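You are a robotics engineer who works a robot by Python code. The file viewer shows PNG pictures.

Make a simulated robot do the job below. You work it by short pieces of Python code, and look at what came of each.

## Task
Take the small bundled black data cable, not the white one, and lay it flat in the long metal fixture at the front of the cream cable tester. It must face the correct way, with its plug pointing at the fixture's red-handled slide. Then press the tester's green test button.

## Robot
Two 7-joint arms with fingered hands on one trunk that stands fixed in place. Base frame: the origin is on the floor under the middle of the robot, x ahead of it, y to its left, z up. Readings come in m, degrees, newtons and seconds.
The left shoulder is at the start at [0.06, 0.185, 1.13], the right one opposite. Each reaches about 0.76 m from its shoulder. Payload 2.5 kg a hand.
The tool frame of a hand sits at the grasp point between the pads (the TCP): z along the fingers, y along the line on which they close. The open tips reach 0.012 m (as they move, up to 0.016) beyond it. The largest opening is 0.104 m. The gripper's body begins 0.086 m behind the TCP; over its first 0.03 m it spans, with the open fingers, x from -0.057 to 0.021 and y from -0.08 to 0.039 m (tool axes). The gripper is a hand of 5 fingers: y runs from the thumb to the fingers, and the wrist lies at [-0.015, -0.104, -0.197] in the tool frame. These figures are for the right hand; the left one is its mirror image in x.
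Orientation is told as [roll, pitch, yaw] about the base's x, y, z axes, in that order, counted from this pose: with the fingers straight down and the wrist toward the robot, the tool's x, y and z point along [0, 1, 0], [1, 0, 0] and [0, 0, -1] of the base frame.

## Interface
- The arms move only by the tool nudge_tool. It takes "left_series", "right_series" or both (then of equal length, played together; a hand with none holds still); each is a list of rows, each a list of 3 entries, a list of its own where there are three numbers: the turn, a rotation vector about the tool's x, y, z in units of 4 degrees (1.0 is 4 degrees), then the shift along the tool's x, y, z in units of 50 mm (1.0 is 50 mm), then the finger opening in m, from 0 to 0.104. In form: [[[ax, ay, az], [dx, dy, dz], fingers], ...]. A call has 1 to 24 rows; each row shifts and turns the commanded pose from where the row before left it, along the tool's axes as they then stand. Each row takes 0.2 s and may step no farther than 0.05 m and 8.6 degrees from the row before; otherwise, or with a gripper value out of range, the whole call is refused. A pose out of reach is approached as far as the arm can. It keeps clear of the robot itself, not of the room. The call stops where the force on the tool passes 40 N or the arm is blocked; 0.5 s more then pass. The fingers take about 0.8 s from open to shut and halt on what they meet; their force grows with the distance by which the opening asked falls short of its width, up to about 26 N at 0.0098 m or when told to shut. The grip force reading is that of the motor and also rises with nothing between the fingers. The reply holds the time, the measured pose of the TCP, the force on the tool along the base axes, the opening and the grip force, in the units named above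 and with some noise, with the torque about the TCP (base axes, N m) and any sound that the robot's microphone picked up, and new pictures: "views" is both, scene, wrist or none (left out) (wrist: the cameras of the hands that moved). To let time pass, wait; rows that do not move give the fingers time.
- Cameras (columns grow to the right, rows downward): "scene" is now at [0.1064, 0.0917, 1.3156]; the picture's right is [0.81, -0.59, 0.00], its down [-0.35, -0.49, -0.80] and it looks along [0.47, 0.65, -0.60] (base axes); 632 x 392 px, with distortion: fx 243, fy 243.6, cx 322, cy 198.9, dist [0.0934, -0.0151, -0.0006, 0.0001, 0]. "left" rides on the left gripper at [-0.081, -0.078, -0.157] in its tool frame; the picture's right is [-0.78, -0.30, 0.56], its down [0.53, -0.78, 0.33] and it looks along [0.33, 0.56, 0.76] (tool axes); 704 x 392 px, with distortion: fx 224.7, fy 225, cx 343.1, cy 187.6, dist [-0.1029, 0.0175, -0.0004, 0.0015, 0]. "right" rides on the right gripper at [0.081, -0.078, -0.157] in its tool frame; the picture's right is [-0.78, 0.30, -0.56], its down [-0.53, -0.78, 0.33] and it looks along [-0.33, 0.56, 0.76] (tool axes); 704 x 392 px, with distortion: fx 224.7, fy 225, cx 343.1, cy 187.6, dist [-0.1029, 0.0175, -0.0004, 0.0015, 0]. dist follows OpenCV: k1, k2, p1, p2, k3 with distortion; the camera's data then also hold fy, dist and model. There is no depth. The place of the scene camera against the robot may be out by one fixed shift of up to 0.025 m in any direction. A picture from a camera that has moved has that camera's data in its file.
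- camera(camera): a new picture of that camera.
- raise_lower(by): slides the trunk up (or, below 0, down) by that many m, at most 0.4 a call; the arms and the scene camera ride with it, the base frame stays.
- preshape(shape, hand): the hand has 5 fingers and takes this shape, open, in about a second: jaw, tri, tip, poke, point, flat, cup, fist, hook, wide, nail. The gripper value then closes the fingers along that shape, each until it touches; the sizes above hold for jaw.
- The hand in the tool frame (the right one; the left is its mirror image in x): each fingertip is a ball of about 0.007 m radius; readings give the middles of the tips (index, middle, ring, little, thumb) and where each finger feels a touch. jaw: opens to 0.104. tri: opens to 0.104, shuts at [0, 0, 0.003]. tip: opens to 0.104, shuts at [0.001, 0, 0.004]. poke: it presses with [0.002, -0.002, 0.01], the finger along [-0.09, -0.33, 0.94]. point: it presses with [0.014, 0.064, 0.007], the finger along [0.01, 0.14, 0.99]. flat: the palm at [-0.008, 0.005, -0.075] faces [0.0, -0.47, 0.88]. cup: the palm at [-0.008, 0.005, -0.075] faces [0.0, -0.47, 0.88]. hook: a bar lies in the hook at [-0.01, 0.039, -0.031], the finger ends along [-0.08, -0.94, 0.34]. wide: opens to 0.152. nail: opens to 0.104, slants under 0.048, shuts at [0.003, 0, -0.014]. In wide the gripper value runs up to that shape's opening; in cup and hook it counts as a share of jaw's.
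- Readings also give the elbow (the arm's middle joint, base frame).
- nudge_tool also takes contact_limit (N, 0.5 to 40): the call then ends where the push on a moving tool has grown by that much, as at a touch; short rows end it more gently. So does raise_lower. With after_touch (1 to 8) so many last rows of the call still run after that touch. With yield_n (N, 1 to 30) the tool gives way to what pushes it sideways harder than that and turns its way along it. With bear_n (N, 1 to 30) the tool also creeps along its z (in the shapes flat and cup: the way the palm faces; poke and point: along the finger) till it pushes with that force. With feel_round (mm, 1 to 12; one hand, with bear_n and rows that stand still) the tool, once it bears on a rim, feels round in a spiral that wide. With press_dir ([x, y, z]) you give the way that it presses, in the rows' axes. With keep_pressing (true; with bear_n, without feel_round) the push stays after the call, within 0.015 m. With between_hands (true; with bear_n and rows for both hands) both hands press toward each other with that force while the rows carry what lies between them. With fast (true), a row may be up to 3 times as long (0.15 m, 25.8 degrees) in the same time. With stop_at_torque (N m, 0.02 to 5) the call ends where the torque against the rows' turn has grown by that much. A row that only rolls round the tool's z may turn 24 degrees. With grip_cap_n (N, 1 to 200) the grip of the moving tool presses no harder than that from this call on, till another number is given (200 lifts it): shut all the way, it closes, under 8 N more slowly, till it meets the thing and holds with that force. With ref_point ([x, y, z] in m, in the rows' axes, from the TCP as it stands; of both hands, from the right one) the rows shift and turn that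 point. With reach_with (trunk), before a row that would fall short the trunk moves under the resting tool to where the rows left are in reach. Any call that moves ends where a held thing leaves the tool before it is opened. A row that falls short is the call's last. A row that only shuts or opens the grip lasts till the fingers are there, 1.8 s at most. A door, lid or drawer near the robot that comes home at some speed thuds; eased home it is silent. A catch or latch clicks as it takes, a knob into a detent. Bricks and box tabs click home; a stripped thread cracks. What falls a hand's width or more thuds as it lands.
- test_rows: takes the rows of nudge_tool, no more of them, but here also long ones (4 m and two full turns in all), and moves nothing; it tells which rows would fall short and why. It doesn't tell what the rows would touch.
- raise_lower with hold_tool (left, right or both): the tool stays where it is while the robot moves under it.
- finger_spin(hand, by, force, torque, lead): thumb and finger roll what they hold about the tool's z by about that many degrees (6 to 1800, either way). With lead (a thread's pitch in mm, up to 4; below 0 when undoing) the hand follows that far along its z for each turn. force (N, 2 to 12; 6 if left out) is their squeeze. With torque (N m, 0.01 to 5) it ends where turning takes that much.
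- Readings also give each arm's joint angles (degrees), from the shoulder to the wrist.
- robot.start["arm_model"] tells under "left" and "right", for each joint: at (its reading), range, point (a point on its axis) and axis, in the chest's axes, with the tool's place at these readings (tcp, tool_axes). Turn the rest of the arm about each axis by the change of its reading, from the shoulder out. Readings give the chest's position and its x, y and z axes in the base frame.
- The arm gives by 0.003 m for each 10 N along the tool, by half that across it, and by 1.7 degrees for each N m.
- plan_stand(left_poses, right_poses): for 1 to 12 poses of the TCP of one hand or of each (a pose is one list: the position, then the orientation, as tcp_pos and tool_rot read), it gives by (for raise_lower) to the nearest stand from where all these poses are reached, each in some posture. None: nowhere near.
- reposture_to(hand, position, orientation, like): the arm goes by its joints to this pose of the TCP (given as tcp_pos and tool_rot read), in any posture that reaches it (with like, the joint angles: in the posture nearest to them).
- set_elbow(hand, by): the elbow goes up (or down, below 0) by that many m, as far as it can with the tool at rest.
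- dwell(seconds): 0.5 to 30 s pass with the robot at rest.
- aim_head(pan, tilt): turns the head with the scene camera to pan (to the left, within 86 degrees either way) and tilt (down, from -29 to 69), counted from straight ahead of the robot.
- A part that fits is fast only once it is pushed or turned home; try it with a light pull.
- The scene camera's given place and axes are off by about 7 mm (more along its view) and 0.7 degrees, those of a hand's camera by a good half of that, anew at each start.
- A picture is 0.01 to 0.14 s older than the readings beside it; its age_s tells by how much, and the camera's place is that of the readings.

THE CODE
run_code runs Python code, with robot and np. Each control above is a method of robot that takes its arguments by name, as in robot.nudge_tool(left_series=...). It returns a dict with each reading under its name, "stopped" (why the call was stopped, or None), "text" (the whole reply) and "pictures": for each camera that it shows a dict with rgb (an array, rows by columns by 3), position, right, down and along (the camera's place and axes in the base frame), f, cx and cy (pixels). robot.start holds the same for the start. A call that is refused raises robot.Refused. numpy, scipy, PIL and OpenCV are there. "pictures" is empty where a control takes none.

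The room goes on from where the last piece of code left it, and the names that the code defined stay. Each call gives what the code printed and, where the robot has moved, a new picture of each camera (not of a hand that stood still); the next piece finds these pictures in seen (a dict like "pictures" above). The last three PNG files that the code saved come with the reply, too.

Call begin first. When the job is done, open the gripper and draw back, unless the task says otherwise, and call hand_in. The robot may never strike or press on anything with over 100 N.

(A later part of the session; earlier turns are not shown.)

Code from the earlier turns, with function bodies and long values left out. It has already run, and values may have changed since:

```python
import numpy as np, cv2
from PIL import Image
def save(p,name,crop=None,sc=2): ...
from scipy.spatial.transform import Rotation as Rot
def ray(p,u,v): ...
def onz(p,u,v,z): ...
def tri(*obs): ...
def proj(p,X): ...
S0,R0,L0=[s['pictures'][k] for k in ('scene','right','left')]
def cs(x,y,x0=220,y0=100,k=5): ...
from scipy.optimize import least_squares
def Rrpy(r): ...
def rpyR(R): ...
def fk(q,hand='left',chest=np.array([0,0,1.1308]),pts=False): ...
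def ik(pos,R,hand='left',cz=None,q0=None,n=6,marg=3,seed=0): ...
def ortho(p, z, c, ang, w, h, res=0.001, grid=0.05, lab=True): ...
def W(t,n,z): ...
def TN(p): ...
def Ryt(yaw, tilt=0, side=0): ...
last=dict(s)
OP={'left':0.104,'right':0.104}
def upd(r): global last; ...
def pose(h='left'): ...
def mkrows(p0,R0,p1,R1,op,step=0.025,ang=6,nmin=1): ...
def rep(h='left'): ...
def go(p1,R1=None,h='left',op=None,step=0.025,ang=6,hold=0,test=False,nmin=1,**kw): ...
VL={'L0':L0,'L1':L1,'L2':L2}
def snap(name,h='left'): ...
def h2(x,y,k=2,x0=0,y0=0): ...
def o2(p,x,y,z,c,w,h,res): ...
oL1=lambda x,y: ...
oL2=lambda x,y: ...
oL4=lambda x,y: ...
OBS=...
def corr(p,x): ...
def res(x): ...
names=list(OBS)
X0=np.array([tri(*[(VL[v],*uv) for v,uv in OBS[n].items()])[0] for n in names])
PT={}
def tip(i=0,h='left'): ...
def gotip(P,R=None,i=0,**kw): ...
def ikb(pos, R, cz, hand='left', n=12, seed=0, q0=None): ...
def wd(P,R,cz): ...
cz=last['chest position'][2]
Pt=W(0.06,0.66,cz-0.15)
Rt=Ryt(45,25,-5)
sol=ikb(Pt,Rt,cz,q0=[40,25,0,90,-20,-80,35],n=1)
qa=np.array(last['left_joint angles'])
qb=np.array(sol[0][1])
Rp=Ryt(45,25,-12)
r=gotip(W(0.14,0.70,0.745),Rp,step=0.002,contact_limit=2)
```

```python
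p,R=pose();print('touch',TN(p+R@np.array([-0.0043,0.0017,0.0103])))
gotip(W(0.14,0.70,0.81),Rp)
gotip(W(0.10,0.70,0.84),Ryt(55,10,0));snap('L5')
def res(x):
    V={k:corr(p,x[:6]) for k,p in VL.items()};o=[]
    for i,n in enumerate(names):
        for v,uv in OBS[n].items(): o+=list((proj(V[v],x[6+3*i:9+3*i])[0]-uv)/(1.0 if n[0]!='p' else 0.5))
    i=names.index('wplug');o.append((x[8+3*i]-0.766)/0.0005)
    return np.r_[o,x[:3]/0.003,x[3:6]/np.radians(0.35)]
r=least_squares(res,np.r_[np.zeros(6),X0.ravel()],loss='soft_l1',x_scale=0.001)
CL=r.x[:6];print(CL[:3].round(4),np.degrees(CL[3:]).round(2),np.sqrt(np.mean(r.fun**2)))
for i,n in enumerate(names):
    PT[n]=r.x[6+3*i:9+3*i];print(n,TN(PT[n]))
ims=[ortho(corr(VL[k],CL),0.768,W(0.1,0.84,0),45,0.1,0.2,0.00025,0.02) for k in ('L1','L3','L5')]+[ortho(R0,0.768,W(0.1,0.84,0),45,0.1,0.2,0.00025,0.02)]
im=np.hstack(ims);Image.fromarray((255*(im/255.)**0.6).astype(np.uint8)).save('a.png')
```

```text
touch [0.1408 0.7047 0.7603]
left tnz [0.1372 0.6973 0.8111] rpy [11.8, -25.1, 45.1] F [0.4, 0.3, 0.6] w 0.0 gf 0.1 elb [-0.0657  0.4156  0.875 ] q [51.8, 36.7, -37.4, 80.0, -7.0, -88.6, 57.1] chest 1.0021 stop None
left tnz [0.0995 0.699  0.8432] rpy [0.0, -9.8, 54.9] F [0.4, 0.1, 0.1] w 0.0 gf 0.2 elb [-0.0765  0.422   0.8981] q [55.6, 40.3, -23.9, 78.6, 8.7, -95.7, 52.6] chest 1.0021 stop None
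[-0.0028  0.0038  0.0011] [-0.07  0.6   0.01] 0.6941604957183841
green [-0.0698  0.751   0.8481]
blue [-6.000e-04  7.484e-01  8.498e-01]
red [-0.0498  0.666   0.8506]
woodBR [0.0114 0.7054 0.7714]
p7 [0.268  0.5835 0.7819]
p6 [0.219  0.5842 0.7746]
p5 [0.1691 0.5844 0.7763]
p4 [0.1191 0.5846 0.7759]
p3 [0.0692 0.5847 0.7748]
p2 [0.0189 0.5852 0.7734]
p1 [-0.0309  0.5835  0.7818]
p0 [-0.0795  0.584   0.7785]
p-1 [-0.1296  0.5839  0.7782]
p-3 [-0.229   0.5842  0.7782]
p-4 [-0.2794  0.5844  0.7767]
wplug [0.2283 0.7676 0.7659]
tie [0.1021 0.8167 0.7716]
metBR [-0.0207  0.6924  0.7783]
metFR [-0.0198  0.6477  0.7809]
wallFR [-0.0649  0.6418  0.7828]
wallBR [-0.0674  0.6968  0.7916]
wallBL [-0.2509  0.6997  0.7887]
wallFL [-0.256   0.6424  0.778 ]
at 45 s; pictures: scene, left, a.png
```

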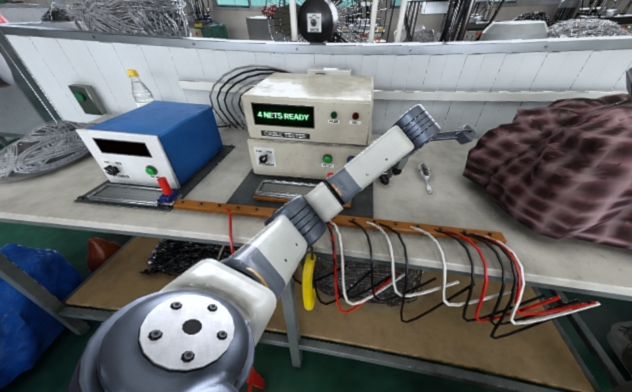

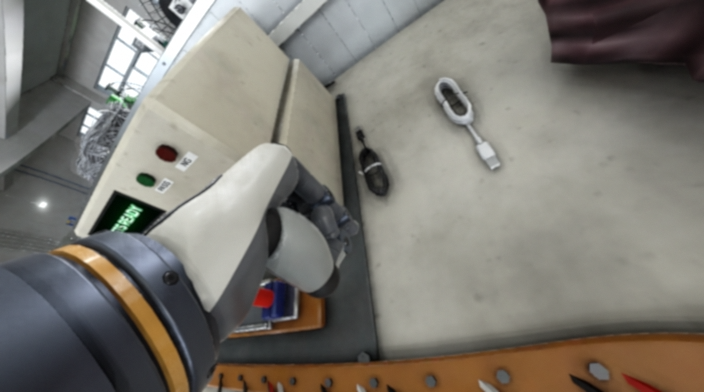

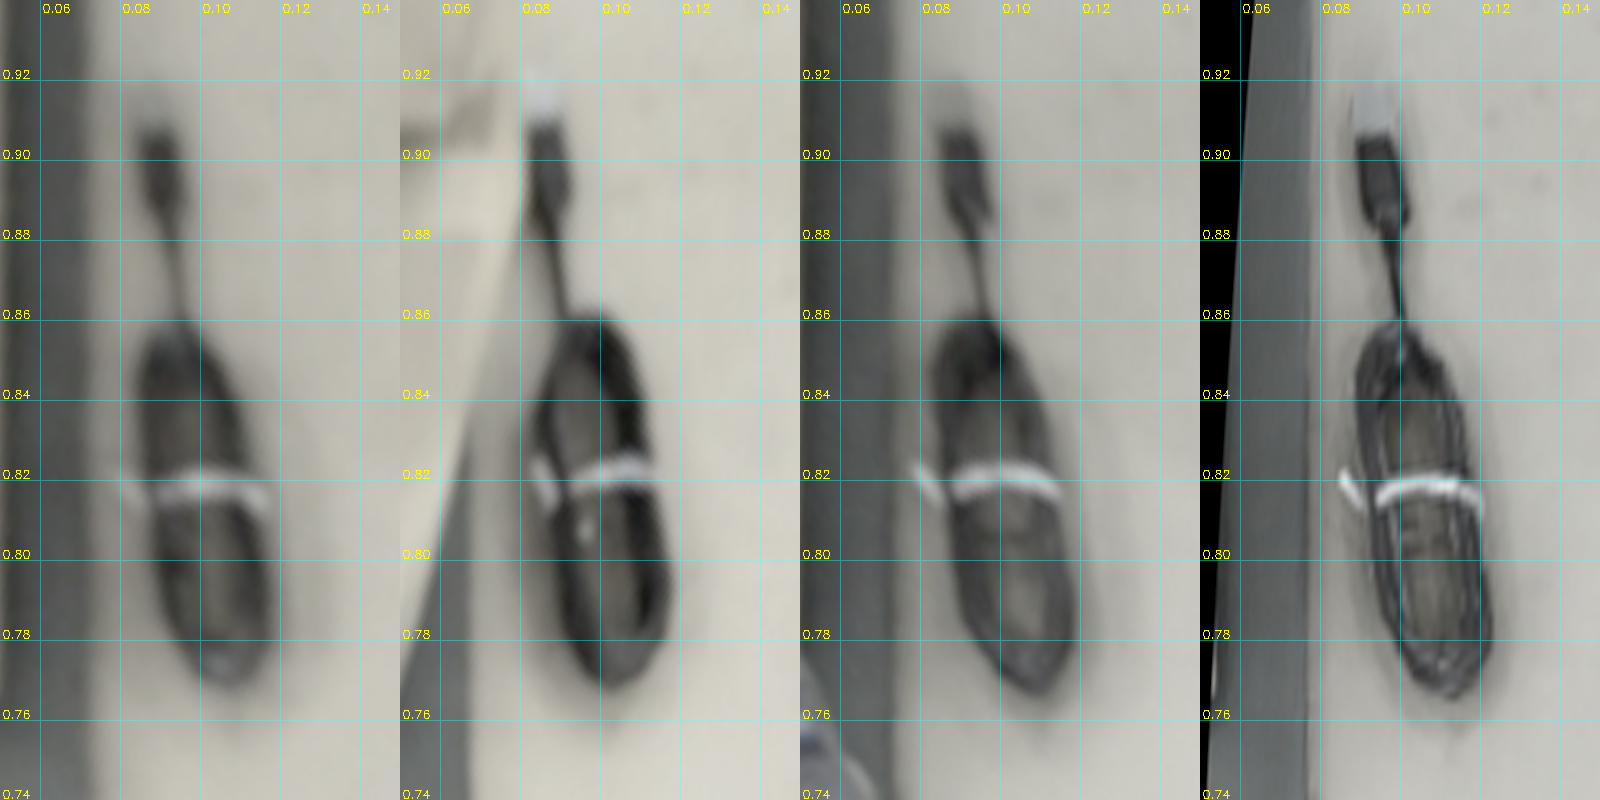

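```python
Rp=Ryt(45,27,-12)
gotip(W(0.112,0.74,0.81),Rp)
gotip(W(0.105,0.79,0.795),Rp,step=0.008,contact_limit=3)
gotip(W(0.105,0.79,0.79),Rp,step=0.008,contact_limit=3)
print(TN(tip()),last['left_fingertips'])
p=snap('L6');pc=corr(p,CL)
def mark(p,pts,name,crop,sc):
    im=cv2.resize(p['rgb'][crop[1]:crop[3],crop[0]:crop[2]],None,fx=sc,fy=sc,interpolation=cv2.INTER_CUBIC)
    im=(255*(im/255.)**0.7).astype(np.uint8)
    for X in pts:
        u,v=proj(p,X)[0];cv2.circle(im,(int((u-crop[0]+.5)*sc),int((v-crop[1]+.5)*sc)),3,(255,0,0),-1)
    Image.fromarray(im).save(name)
mark(pc,[tip(),W(0.105,0.79,0.768)],'a.png',(260,130,440,310),6)
save(robot.camera(camera='scene')['pictures']['scene'],'b.png',(320,110,480,230),7)
```

```text
left tnz [0.1101 0.739  0.8132] rpy [12.3, -27.0, 44.9] F [0.1, 0.5, 0.4] w 0.0 gf 0.1 elb [-0.0726  0.4157  0.881 ] q [52.1, 38.7, -34.9, 72.9, -7.5, -79.6, 55.1] chest 1.0022 stop None
left tnz [0.1033 0.7886 0.7977] rpy [11.9, -27.3, 45.2] F [-0.1, -0.3, -0.5] w 0.0 gf 0.1 elb [-0.0508  0.4175  0.8932] q [57.8, 35.4, -35.2, 54.1, -9.0, -65.8, 54.9] chest 1.0022 stop None
left tnz [0.1025 0.7891 0.7931] rpy [11.6, -27.0, 45.2] F [0.2, -0.4, -1.1] w 0.0 gf 0.1 elb [-0.0494  0.4168  0.8935] q [57.6, 35.3, -35.1, 53.6, -8.7, -65.4, 54.9] chest 1.0022 stop None
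[0.1045 0.7908 0.79  ] [[-0.0027, 0.0001, 0.0031], [0.009, -0.0038, -0.0463], [0.0253, -0.007, -0.0548], [0.0377, -0.0085, -0.0613], [-0.0063, -0.0033, -0.0408]]
at 49 s; pictures: scene, left, a.png, b.png
```

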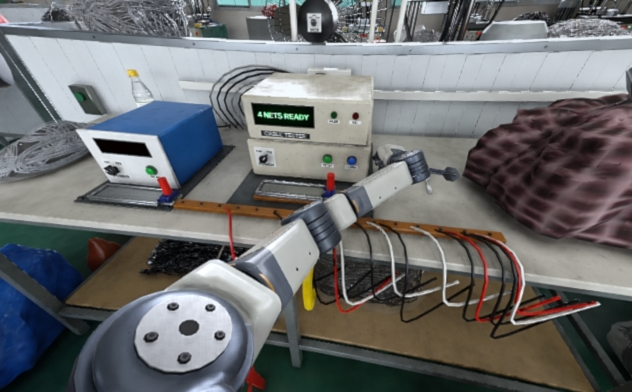

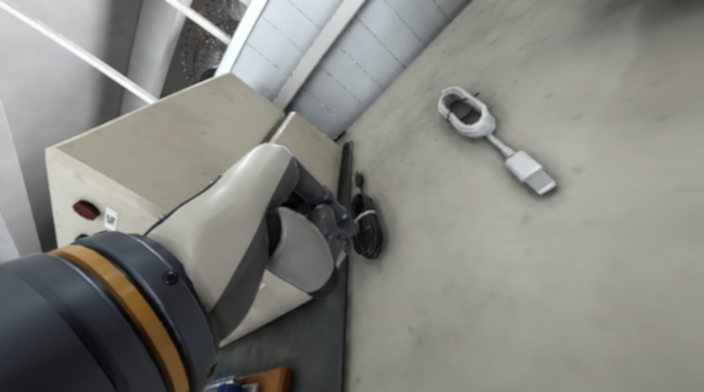

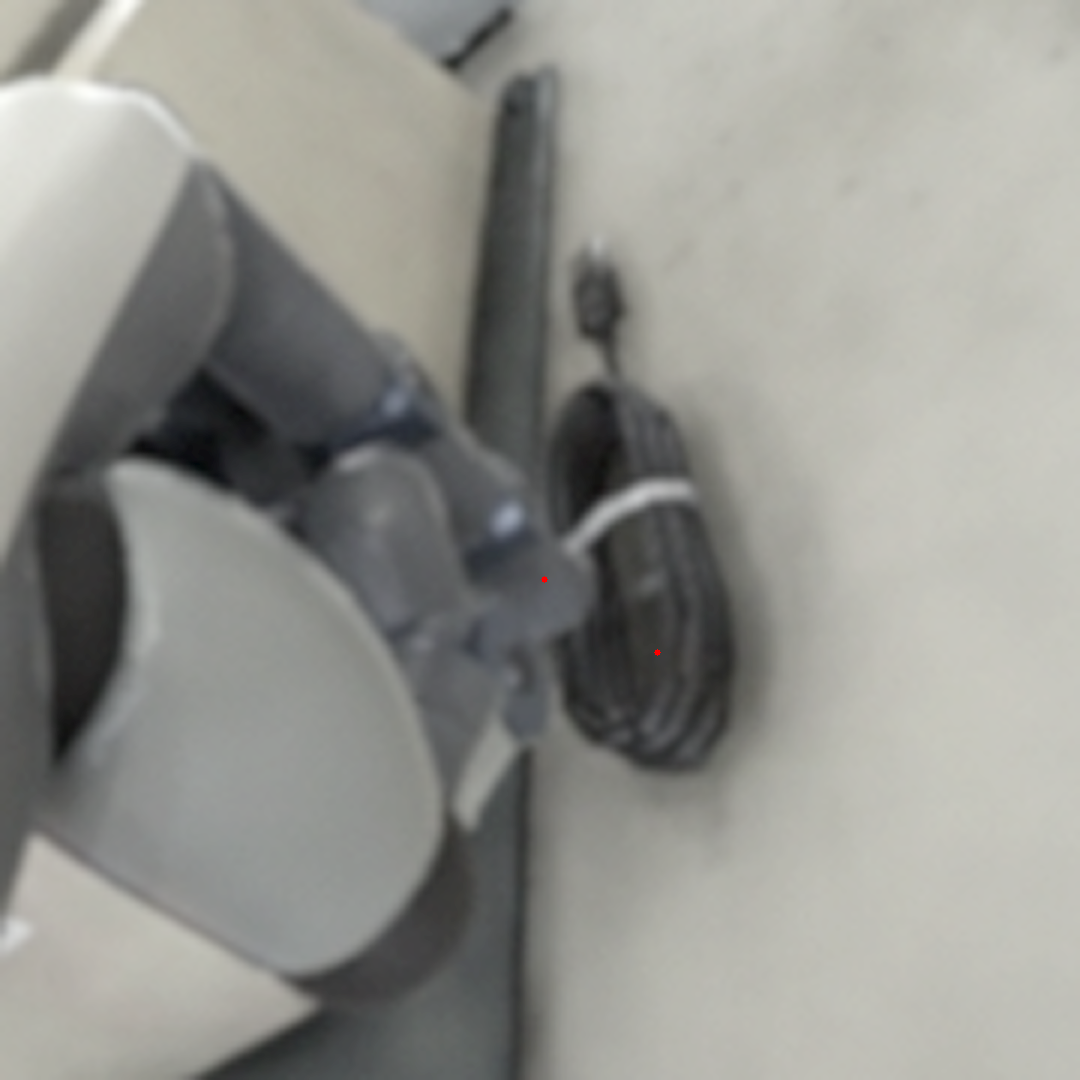

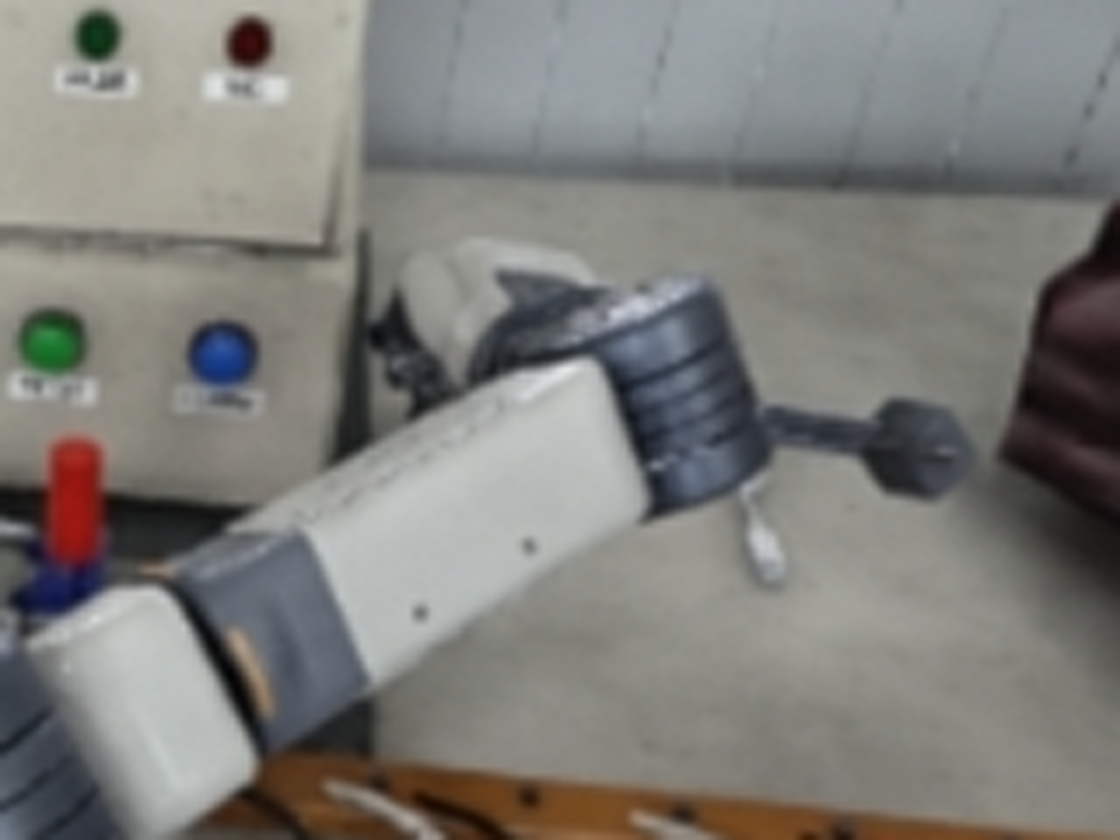

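```python
r=gotip(W(0.1045,0.788,0.7665),Rp,step=0.0015,contact_limit=2.5,hold=0)
print(TN(tip()),last['left_fingertips'],r.get('left_touch'))
p=snap('L7');pc=corr(p,CL)
mark(pc,[tip()],'a.png',(260,130,440,310),6)
```

```text
left tnz [0.103  0.7876 0.787 ] rpy [12.2, -26.9, 44.9] F [-0.3, -0.7, 1.4] w 0.0 gf 0.1 elb [-0.0461  0.4173  0.893 ] q [57.1, 34.9, -35.3, 52.9, -9.4, -64.9, 55.5] chest 1.0021 stop stopped in row 8 (left hand): the force on the tool changed by as much as was asked; the commanded pose now lies on the row's line, as far along as the tool got
[0.1038 0.7892 0.7839] [[-0.0015, 0.0, 0.0032], [0.009, -0.0038, -0.0463], [0.0253, -0.007, -0.0548], [0.0377, -0.0085, -0.0613], [-0.0063, -0.0033, -0.0408]] [[-0.003, -0.0031, 0.0077], None, None, None, None]
at 51 s; pictures: scene, left, a.png
```

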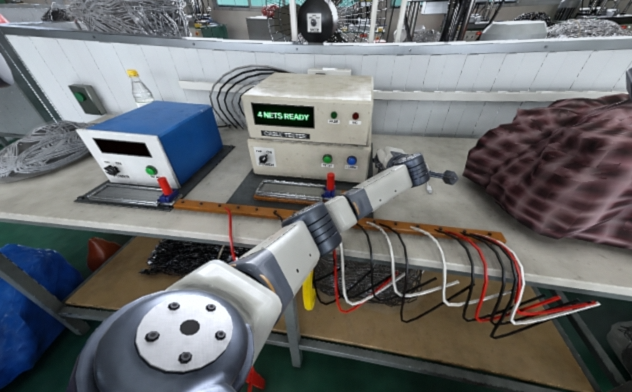

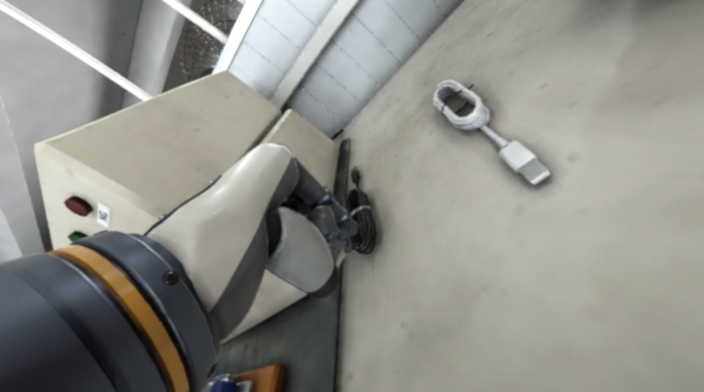

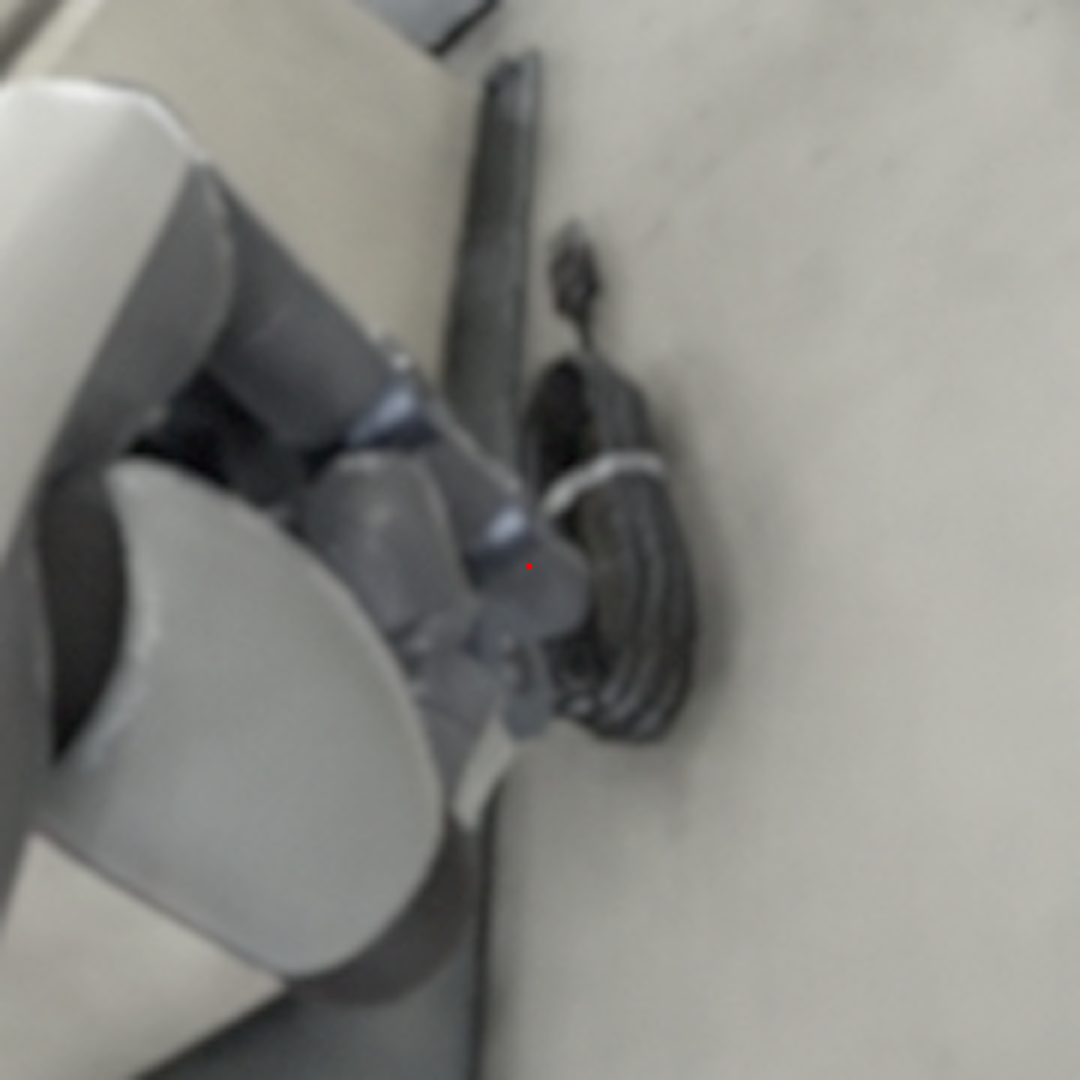

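```python
p,R=pose()
dn=[float(x) for x in R.T@np.array([0,0,-1.])]
r=go(p,R,hold=3,bear_n=2.5,press_dir=dn)
p,R=pose()
r=go(p+W(0.02,-0.06,0),R,step=0.005,bear_n=2.5,press_dir=dn)
print(TN(tip()),r.get('left_touch'))
p=snap('L8');pc=corr(p,CL)
mark(pc,[tip()],'a.png',(260,130,440,310),6)
```

```text
left tnz [0.103  0.7875 0.7865] rpy [12.2, -27.3, 44.8] F [0.0, 0.5, 2.8] w 0.0 gf 0.1 elb [-0.0505  0.4187  0.8904] q [56.9, 34.9, -35.3, 52.9, -9.6, -64.8, 55.7] chest 1.0022 stop None
left tnz [0.123  0.7278 0.7866] rpy [12.2, -27.0, 45.1] F [0.3, 0.3, 1.9] w 0.0 gf 0.1 elb [-0.0667  0.4057  0.8668] q [49.0, 35.9, -34.7, 72.6, -11.0, -79.3, 58.1] chest 1.0022 stop None
[0.1247 0.7291 0.7838] [[-0.0026, -0.0025, 0.0089], None, None, None, None]
at 55 s; pictures: scene, left, a.png
```

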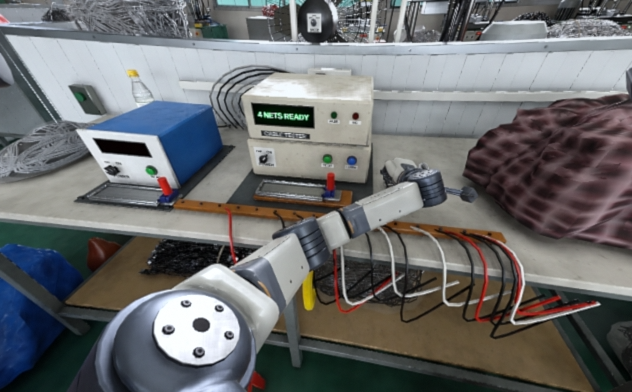

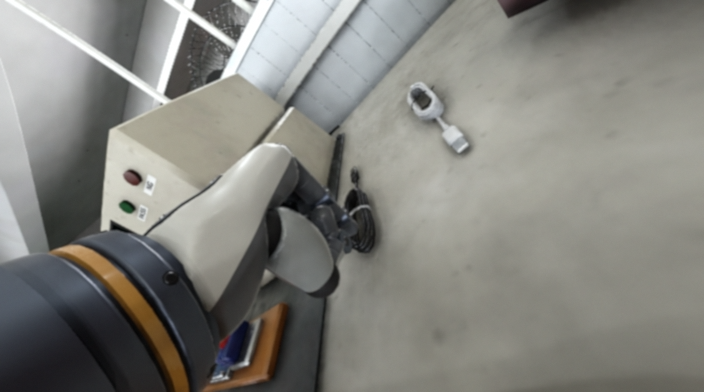

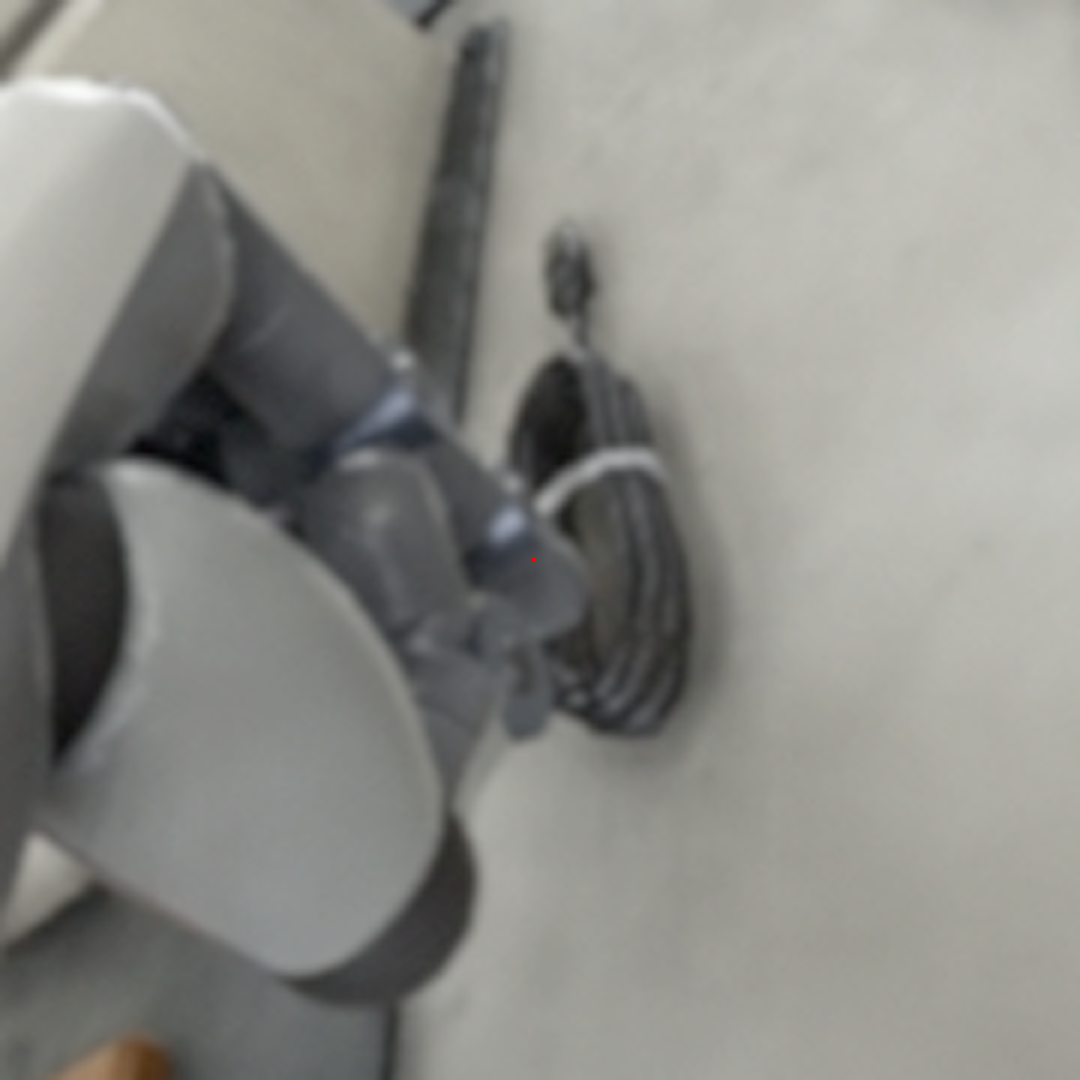

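```python
def slide(dp,R1,n,bear=2.5,ref=np.array([-0.002,0,0.004])):
    p,R=pose();P=p+R@ref
    rows=[];Ra=R;pa=p
    rv=Rot.from_matrix(R.T@R1).as_rotvec()
    for i in range(1,n+1):
        Rb=R@Rot.from_rotvec(rv*i/n).as_matrix();pb=P+dp*i/n-Rb@ref
        rows+=mkrows(pa,Ra,pb,Rb,OP['left'],0.05,8.5);pa,Ra=pb,Rb
    Rm=R@Rot.from_rotvec(rv/2).as_matrix()
    r=upd(robot.nudge_tool(left_series=rows,bear_n=bear,press_dir=[float(x) for x in Rm.T@np.array([0,0,-1.])]));rep();return r
r=slide(W(-0.002,-0.035,0),Ryt(45,18,-6),10)
print(TN(tip()),r.get('left_touch'))
r=slide(W(0.122,0.657,tip()[2])-tip(),Ryt(45,10,0),10)
print(TN(tip()),r.get('left_touch'))
p,R=pose();go(p+[0,0,0.03],R,step=0.01)
go(W(0.06,0.65,0.87),Ryt(50,0))
p=snap('L9');pc=corr(p,CL)
def gam(im,g=0.7): return (255*(im/255.)**g).astype(np.uint8)
Image.fromarray(gam(ortho(pc,0.772,W(0.14,0.70,0),45,0.26,0.24,0.00025,0.02))).save('a.png')
```

```text
left tnz [0.1211 0.693  0.7858] rpy [5.7, -18.1, 44.9] F [0.2, 0.4, 3.8] w 0.0 gf 0.1 elb [-0.0875  0.4047  0.8629] q [44.9, 39.4, -27.9, 83.6, 1.0, -85.1, 54.3] chest 1.0022 stop None
[0.1226 0.6975 0.783 ] [[-0.0048, 0.0059, 0.0111], None, None, None, None]
left tnz [0.1203 0.6532 0.7869] rpy [0.3, -10.0, 45.0] F [0.6, 0.4, 2.6] w 0.0 gf 0.1 elb [-0.103   0.4037  0.8572] q [41.2, 41.1, -21.7, 92.2, 10.4, -92.0, 53.8] chest 1.0022 stop None
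[0.1222 0.6572 0.7836] [[-0.0038, 0.007, 0.0102], None, None, None, None]
left tnz [0.1208 0.6503 0.8167] rpy [0.5, -9.8, 45.0] F [0.0, 0.1, 0.6] w 0.0 gf 0.1 elb [-0.0953  0.412   0.8679] q [45.1, 41.0, -21.3, 93.2, 11.5, -96.3, 51.5] chest 1.0022 stop None
left tnz [0.0568 0.652  0.8708] rpy [-0.7, -0.1, 49.9] F [0.2, 0.4, 0.5] w 0.0 gf 0.0 elb [-0.1088  0.4227  0.902 ] q [52.3, 46.5, -13.2, 90.2, 21.6, -108.7, 44.5] chest 1.0021 stop None
at 62 s; pictures: scene, left, a.png
```

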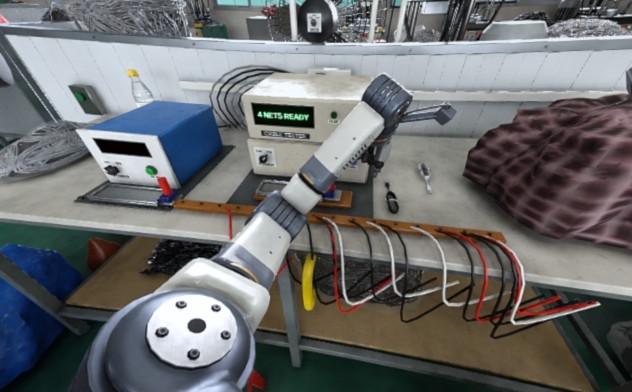

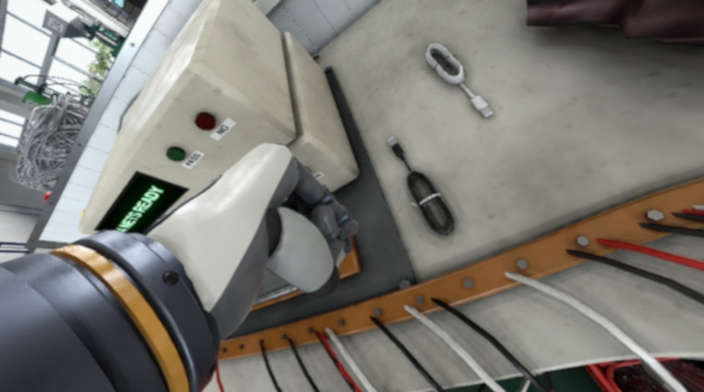

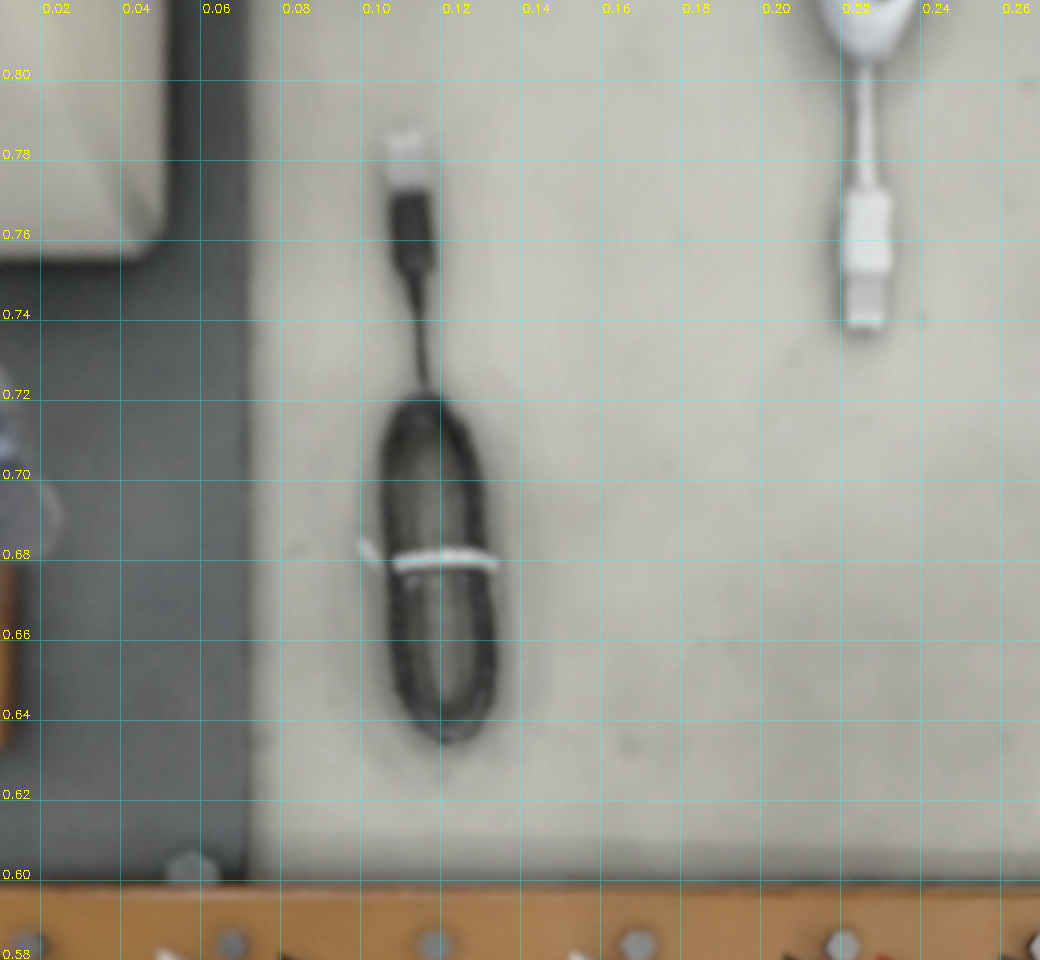

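```python
go(W(0.119,0.678,0.85),Ryt(49,0))
upd(robot.preshape(shape='tip',hand='left'))
r=go(None,op=0.04,hold=4);print(last['left_fingertips'])
go(W(0.119,0.678,0.80),Ryt(49,0))
go(W(0.119,0.678,0.795),Ryt(49,0),hold=1)
print(TN(tip(0)),TN(tip(4)))
p=snap('L10');mark(corr(p,CL),[tip(0),tip(4)],'a.png',(260,130,460,330),5)
```

```text
left tnz [0.1211 0.6792 0.8471] rpy [0.5, 0.3, 49.0] F [-0.6, 0.5, -0.8] w 0.0 gf 0.0 elb [-0.0549  0.4272  0.9133] q [61.4, 36.2, -21.8, 72.0, 14.6, -99.9, 44.0] chest 1.0022 stop None
left tnz [0.121  0.6793 0.8471] rpy [0.5, 0.3, 49.0] F [-0.4, 0.4, 0.1] w 0.0395 gf 0.1 elb [-0.0549  0.4272  0.9133] q [61.3, 36.3, -21.8, 72.1, 14.6, -99.9, 44.0] chest 1.0022 stop None
[[-0.0007, 0.027, 0.0044], [0.009, -0.0038, -0.0463], [0.0253, -0.007, -0.0548], [0.0367, -0.0076, -0.0619], [0.0003, -0.0275, 0.0031]]
left tnz [0.1183 0.6775 0.8002] rpy [0.1, 0.1, 48.8] F [0.3, 0.0, 0.4] w 0.0396 gf 0.0 elb [-0.0655  0.4156  0.8853] q [53.4, 37.0, -20.2, 74.7, 14.6, -95.1, 46.9] chest 1.0022 stop None
left tnz [0.1183 0.6765 0.7949] rpy [0.0, -0.3, 48.8] F [1.2, -0.3, 0.1] w 0.0396 gf 0.1 elb [-0.0678  0.4153  0.881 ] q [52.5, 36.9, -20.4, 75.0, 14.1, -94.3, 47.5] chest 1.0022 stop None
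[0.1172 0.7035 0.7906] [0.1198 0.649  0.7917]
at 68 s; pictures: scene, left, a.png
```

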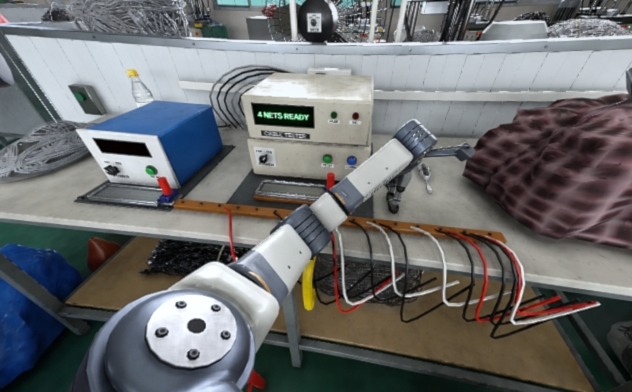

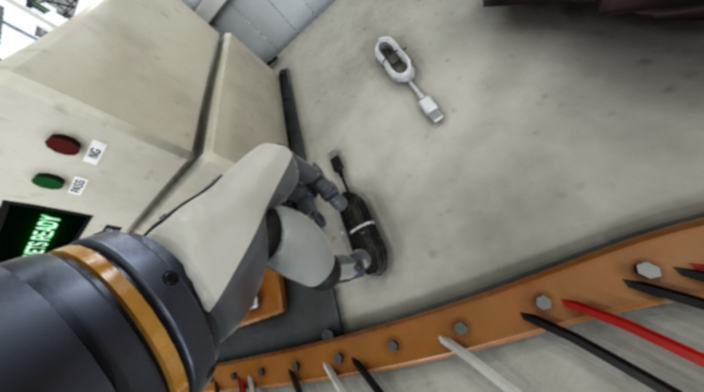

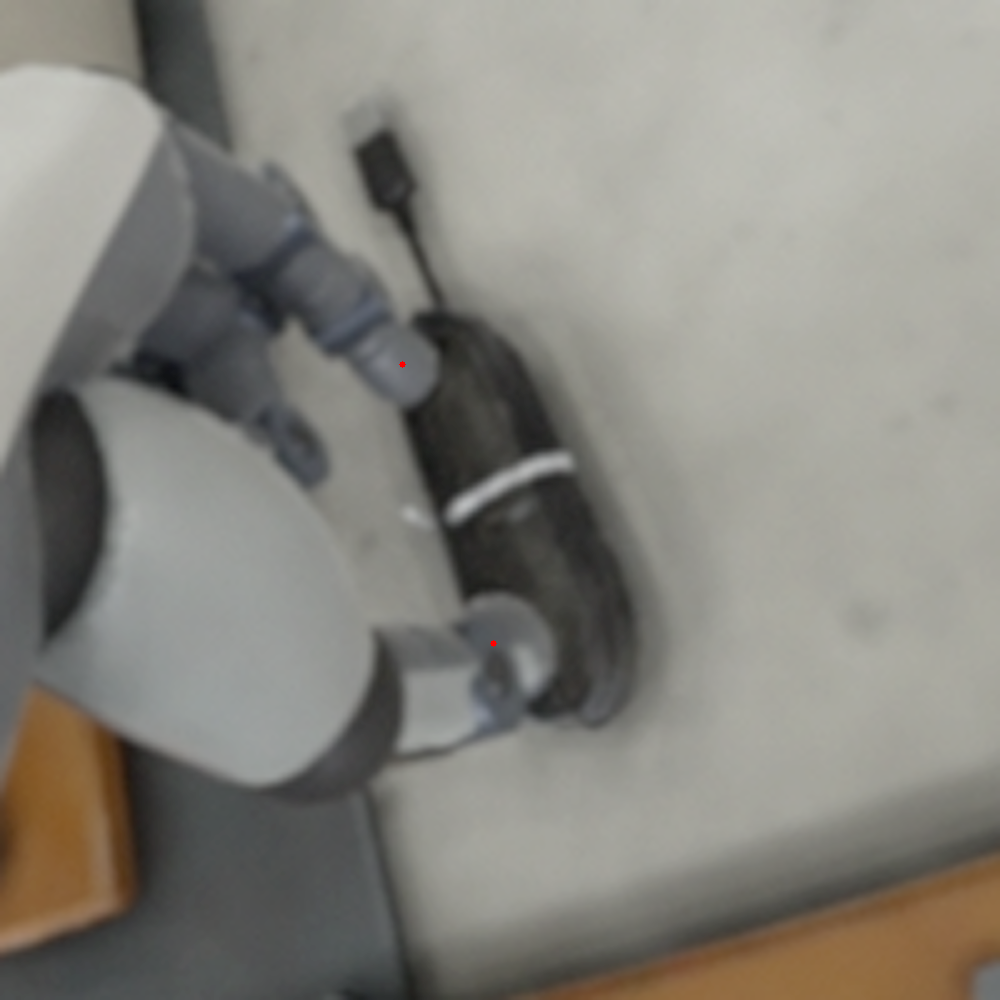

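```python
r=go(W(0.119,0.678,0.783),Ryt(49,0),step=0.0015,contact_limit=2.5)
print(TN(tip(0)),TN(tip(4)),r.get('left_touch'))
r=go(None,hold=5,bear_n=4)
print(TN(tip(0)),TN(tip(4)),r.get('left_touch'),last['left_ft_torque'])
```

```text
left tnz [0.1199 0.6786 0.7897] rpy [0.0, -0.1, 49.1] F [-0.4, -0.8, 0.6] w 0.0402 gf 0.1 elb [-0.0654  0.4154  0.88  ] q [52.4, 36.4, -20.5, 73.6, 13.8, -93.2, 47.7] chest 1.0021 stop stopped in row 7 (left hand): the force on the tool changed by as much as was asked; the commanded pose now lies on the row's line, as far along as the tool got
[0.1186 0.7056 0.7853] [0.1215 0.6512 0.7866] [None, None, None, None, [-0.0039, -0.0325, 0.0119]]
left tnz [0.12  0.679 0.79 ] rpy [-0.4, -0.3, 49.0] F [0.1, -0.6, 3.6] w 0.0383 gf 0.1 elb [-0.0654  0.4154  0.88  ] q [52.3, 36.4, -20.4, 73.7, 13.7, -93.0, 47.8] chest 1.0022 stop None
[0.1188 0.706  0.7857] [0.1216 0.6516 0.7868] [[-0.0028, 0.0292, 0.0132], None, None, None, None] [0.07, -0.09, 0.02]
at 72 s; pictures: scene, left
```

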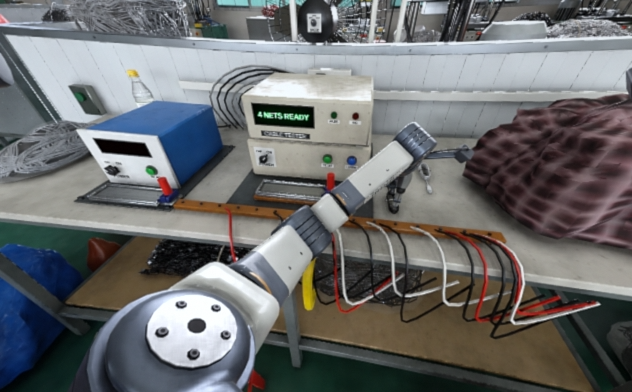

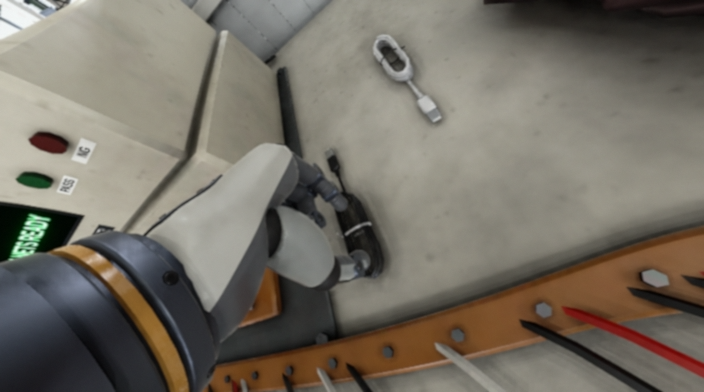

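```python
r=go(None,Ryt(49,0.8),hold=5,bear_n=6)
print(r.get('left_touch'),TN(last['left_ft_torque']))
p,R=pose()
r=go(W(0.119,0.671,p[2]),Ryt(24,0.8),ang=2.5,bear_n=6)
print(r.get('left_touch'),TN(last['left_ft_torque']))
p=snap('tmp');Image.fromarray(gam(ortho(corr(p,CL),0.772,W(0.14,0.70,0),45,0.26,0.24,0.00025,0.02))).save('a.png')
```

```text
left tnz [0.1214 0.6788 0.7882] rpy [0.0, -0.4, 49.0] F [-0.1, 0.3, 5.8] w 0.035 gf 0.1 elb [-0.0677  0.4137  0.8823] q [52.2, 36.4, -20.5, 73.7, 13.6, -93.0, 47.7] chest 1.0022 stop None
[None, None, None, None, [-0.0045, -0.0248, 0.0107]] [-0.1202 -0.0636  0.02  ]
left tnz [0.1188 0.6726 0.7901] rpy [0.2, -1.0, 24.4] F [1.4, 0.1, 5.0] w 0.037 gf 0.2 elb [-0.1038  0.4107  0.8795] q [46.2, 43.2, -16.0, 79.5, 29.9, -83.7, 25.5] chest 1.0022 stop None
[None, None, None, None, [-0.0036, -0.0295, 0.0122]] [-0.1626  0.0071  0.03  ]
at 76 s; pictures: scene, left, a.png
```

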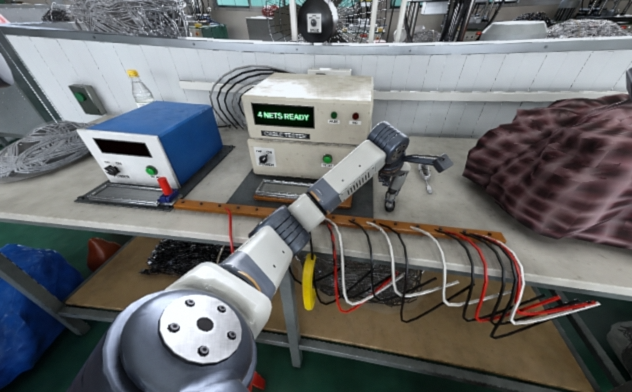

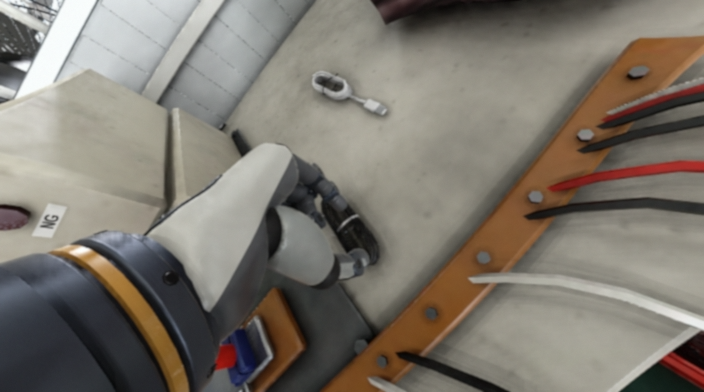

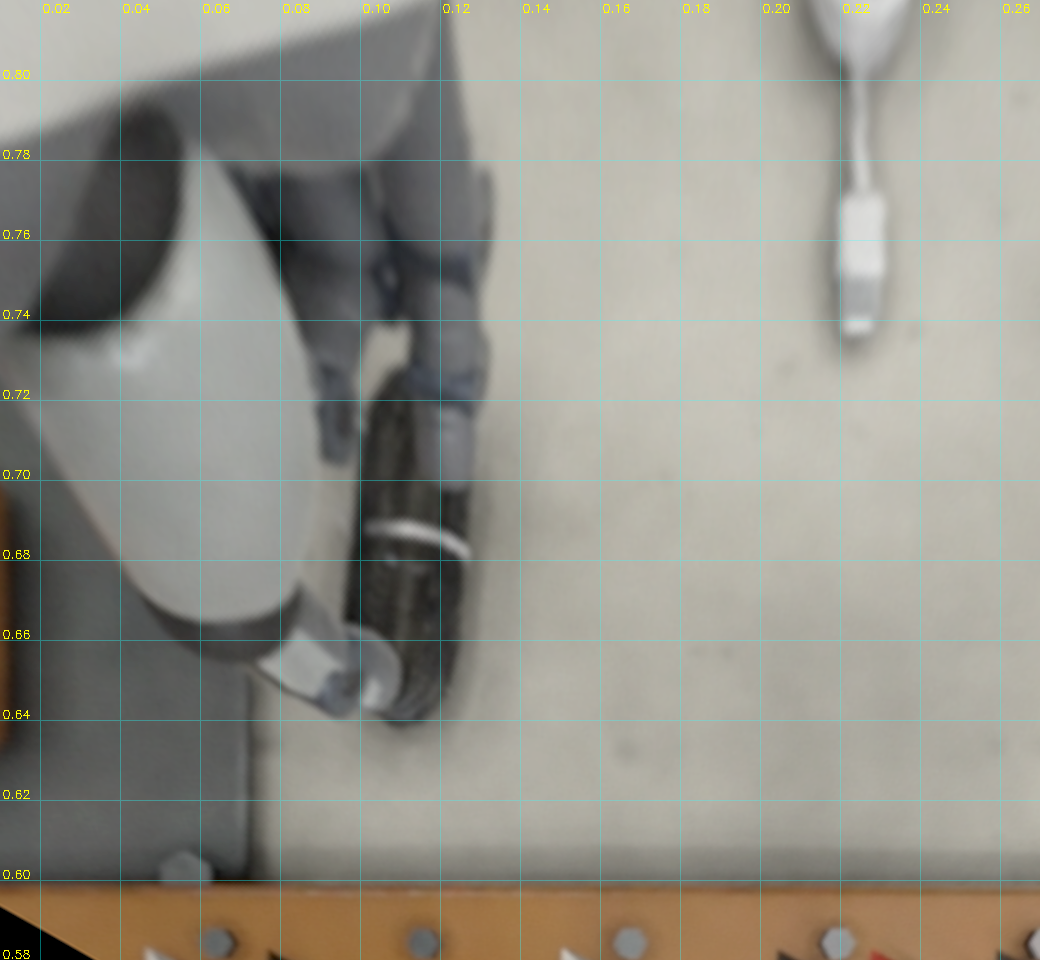

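```python
p,R=pose();go(p+[0,0,0.03],R,step=0.01)
go(W(0.09,0.67,0.85),Ryt(65,0),op=0.06)
p=snap('L11');Image.fromarray(gam(ortho(corr(p,CL),0.772,W(0.14,0.70,0),45,0.26,0.24,0.00025,0.02))).save('a.png')
go(W(0.113,0.682,0.80),Ryt(90,0),test=True)
```

```text
left tnz [0.1179 0.6732 0.8153] rpy [0.4, -0.7, 24.2] F [-0.2, 0.4, 1.0] w 0.0385 gf 0.1 elb [-0.0967  0.4168  0.8893] q [50.2, 43.2, -16.3, 79.4, 30.3, -87.4, 24.5] chest 1.0021 stop None
left tnz [0.089  0.6686 0.8511] rpy [0.0, -0.4, 65.1] F [-0.2, -0.1, 0.9] w 0.0615 gf 0.1 elb [-0.0558  0.4231  0.9046] q [59.6, 36.8, -20.5, 76.3, 8.2, -109.5, 56.0] chest 1.0021 stop None
5 every row is in reach
left fingertips at the last pose, as now bent (base frame): [[0.563, 0.438, 0.796], [0.554, 0.398, 0.848], [0.538, 0.395, 0.855], [0.527, 0.394, 0.862], [0.562, 0.363, 0.797]]
at 79 s; pictures: scene, left, a.png
```

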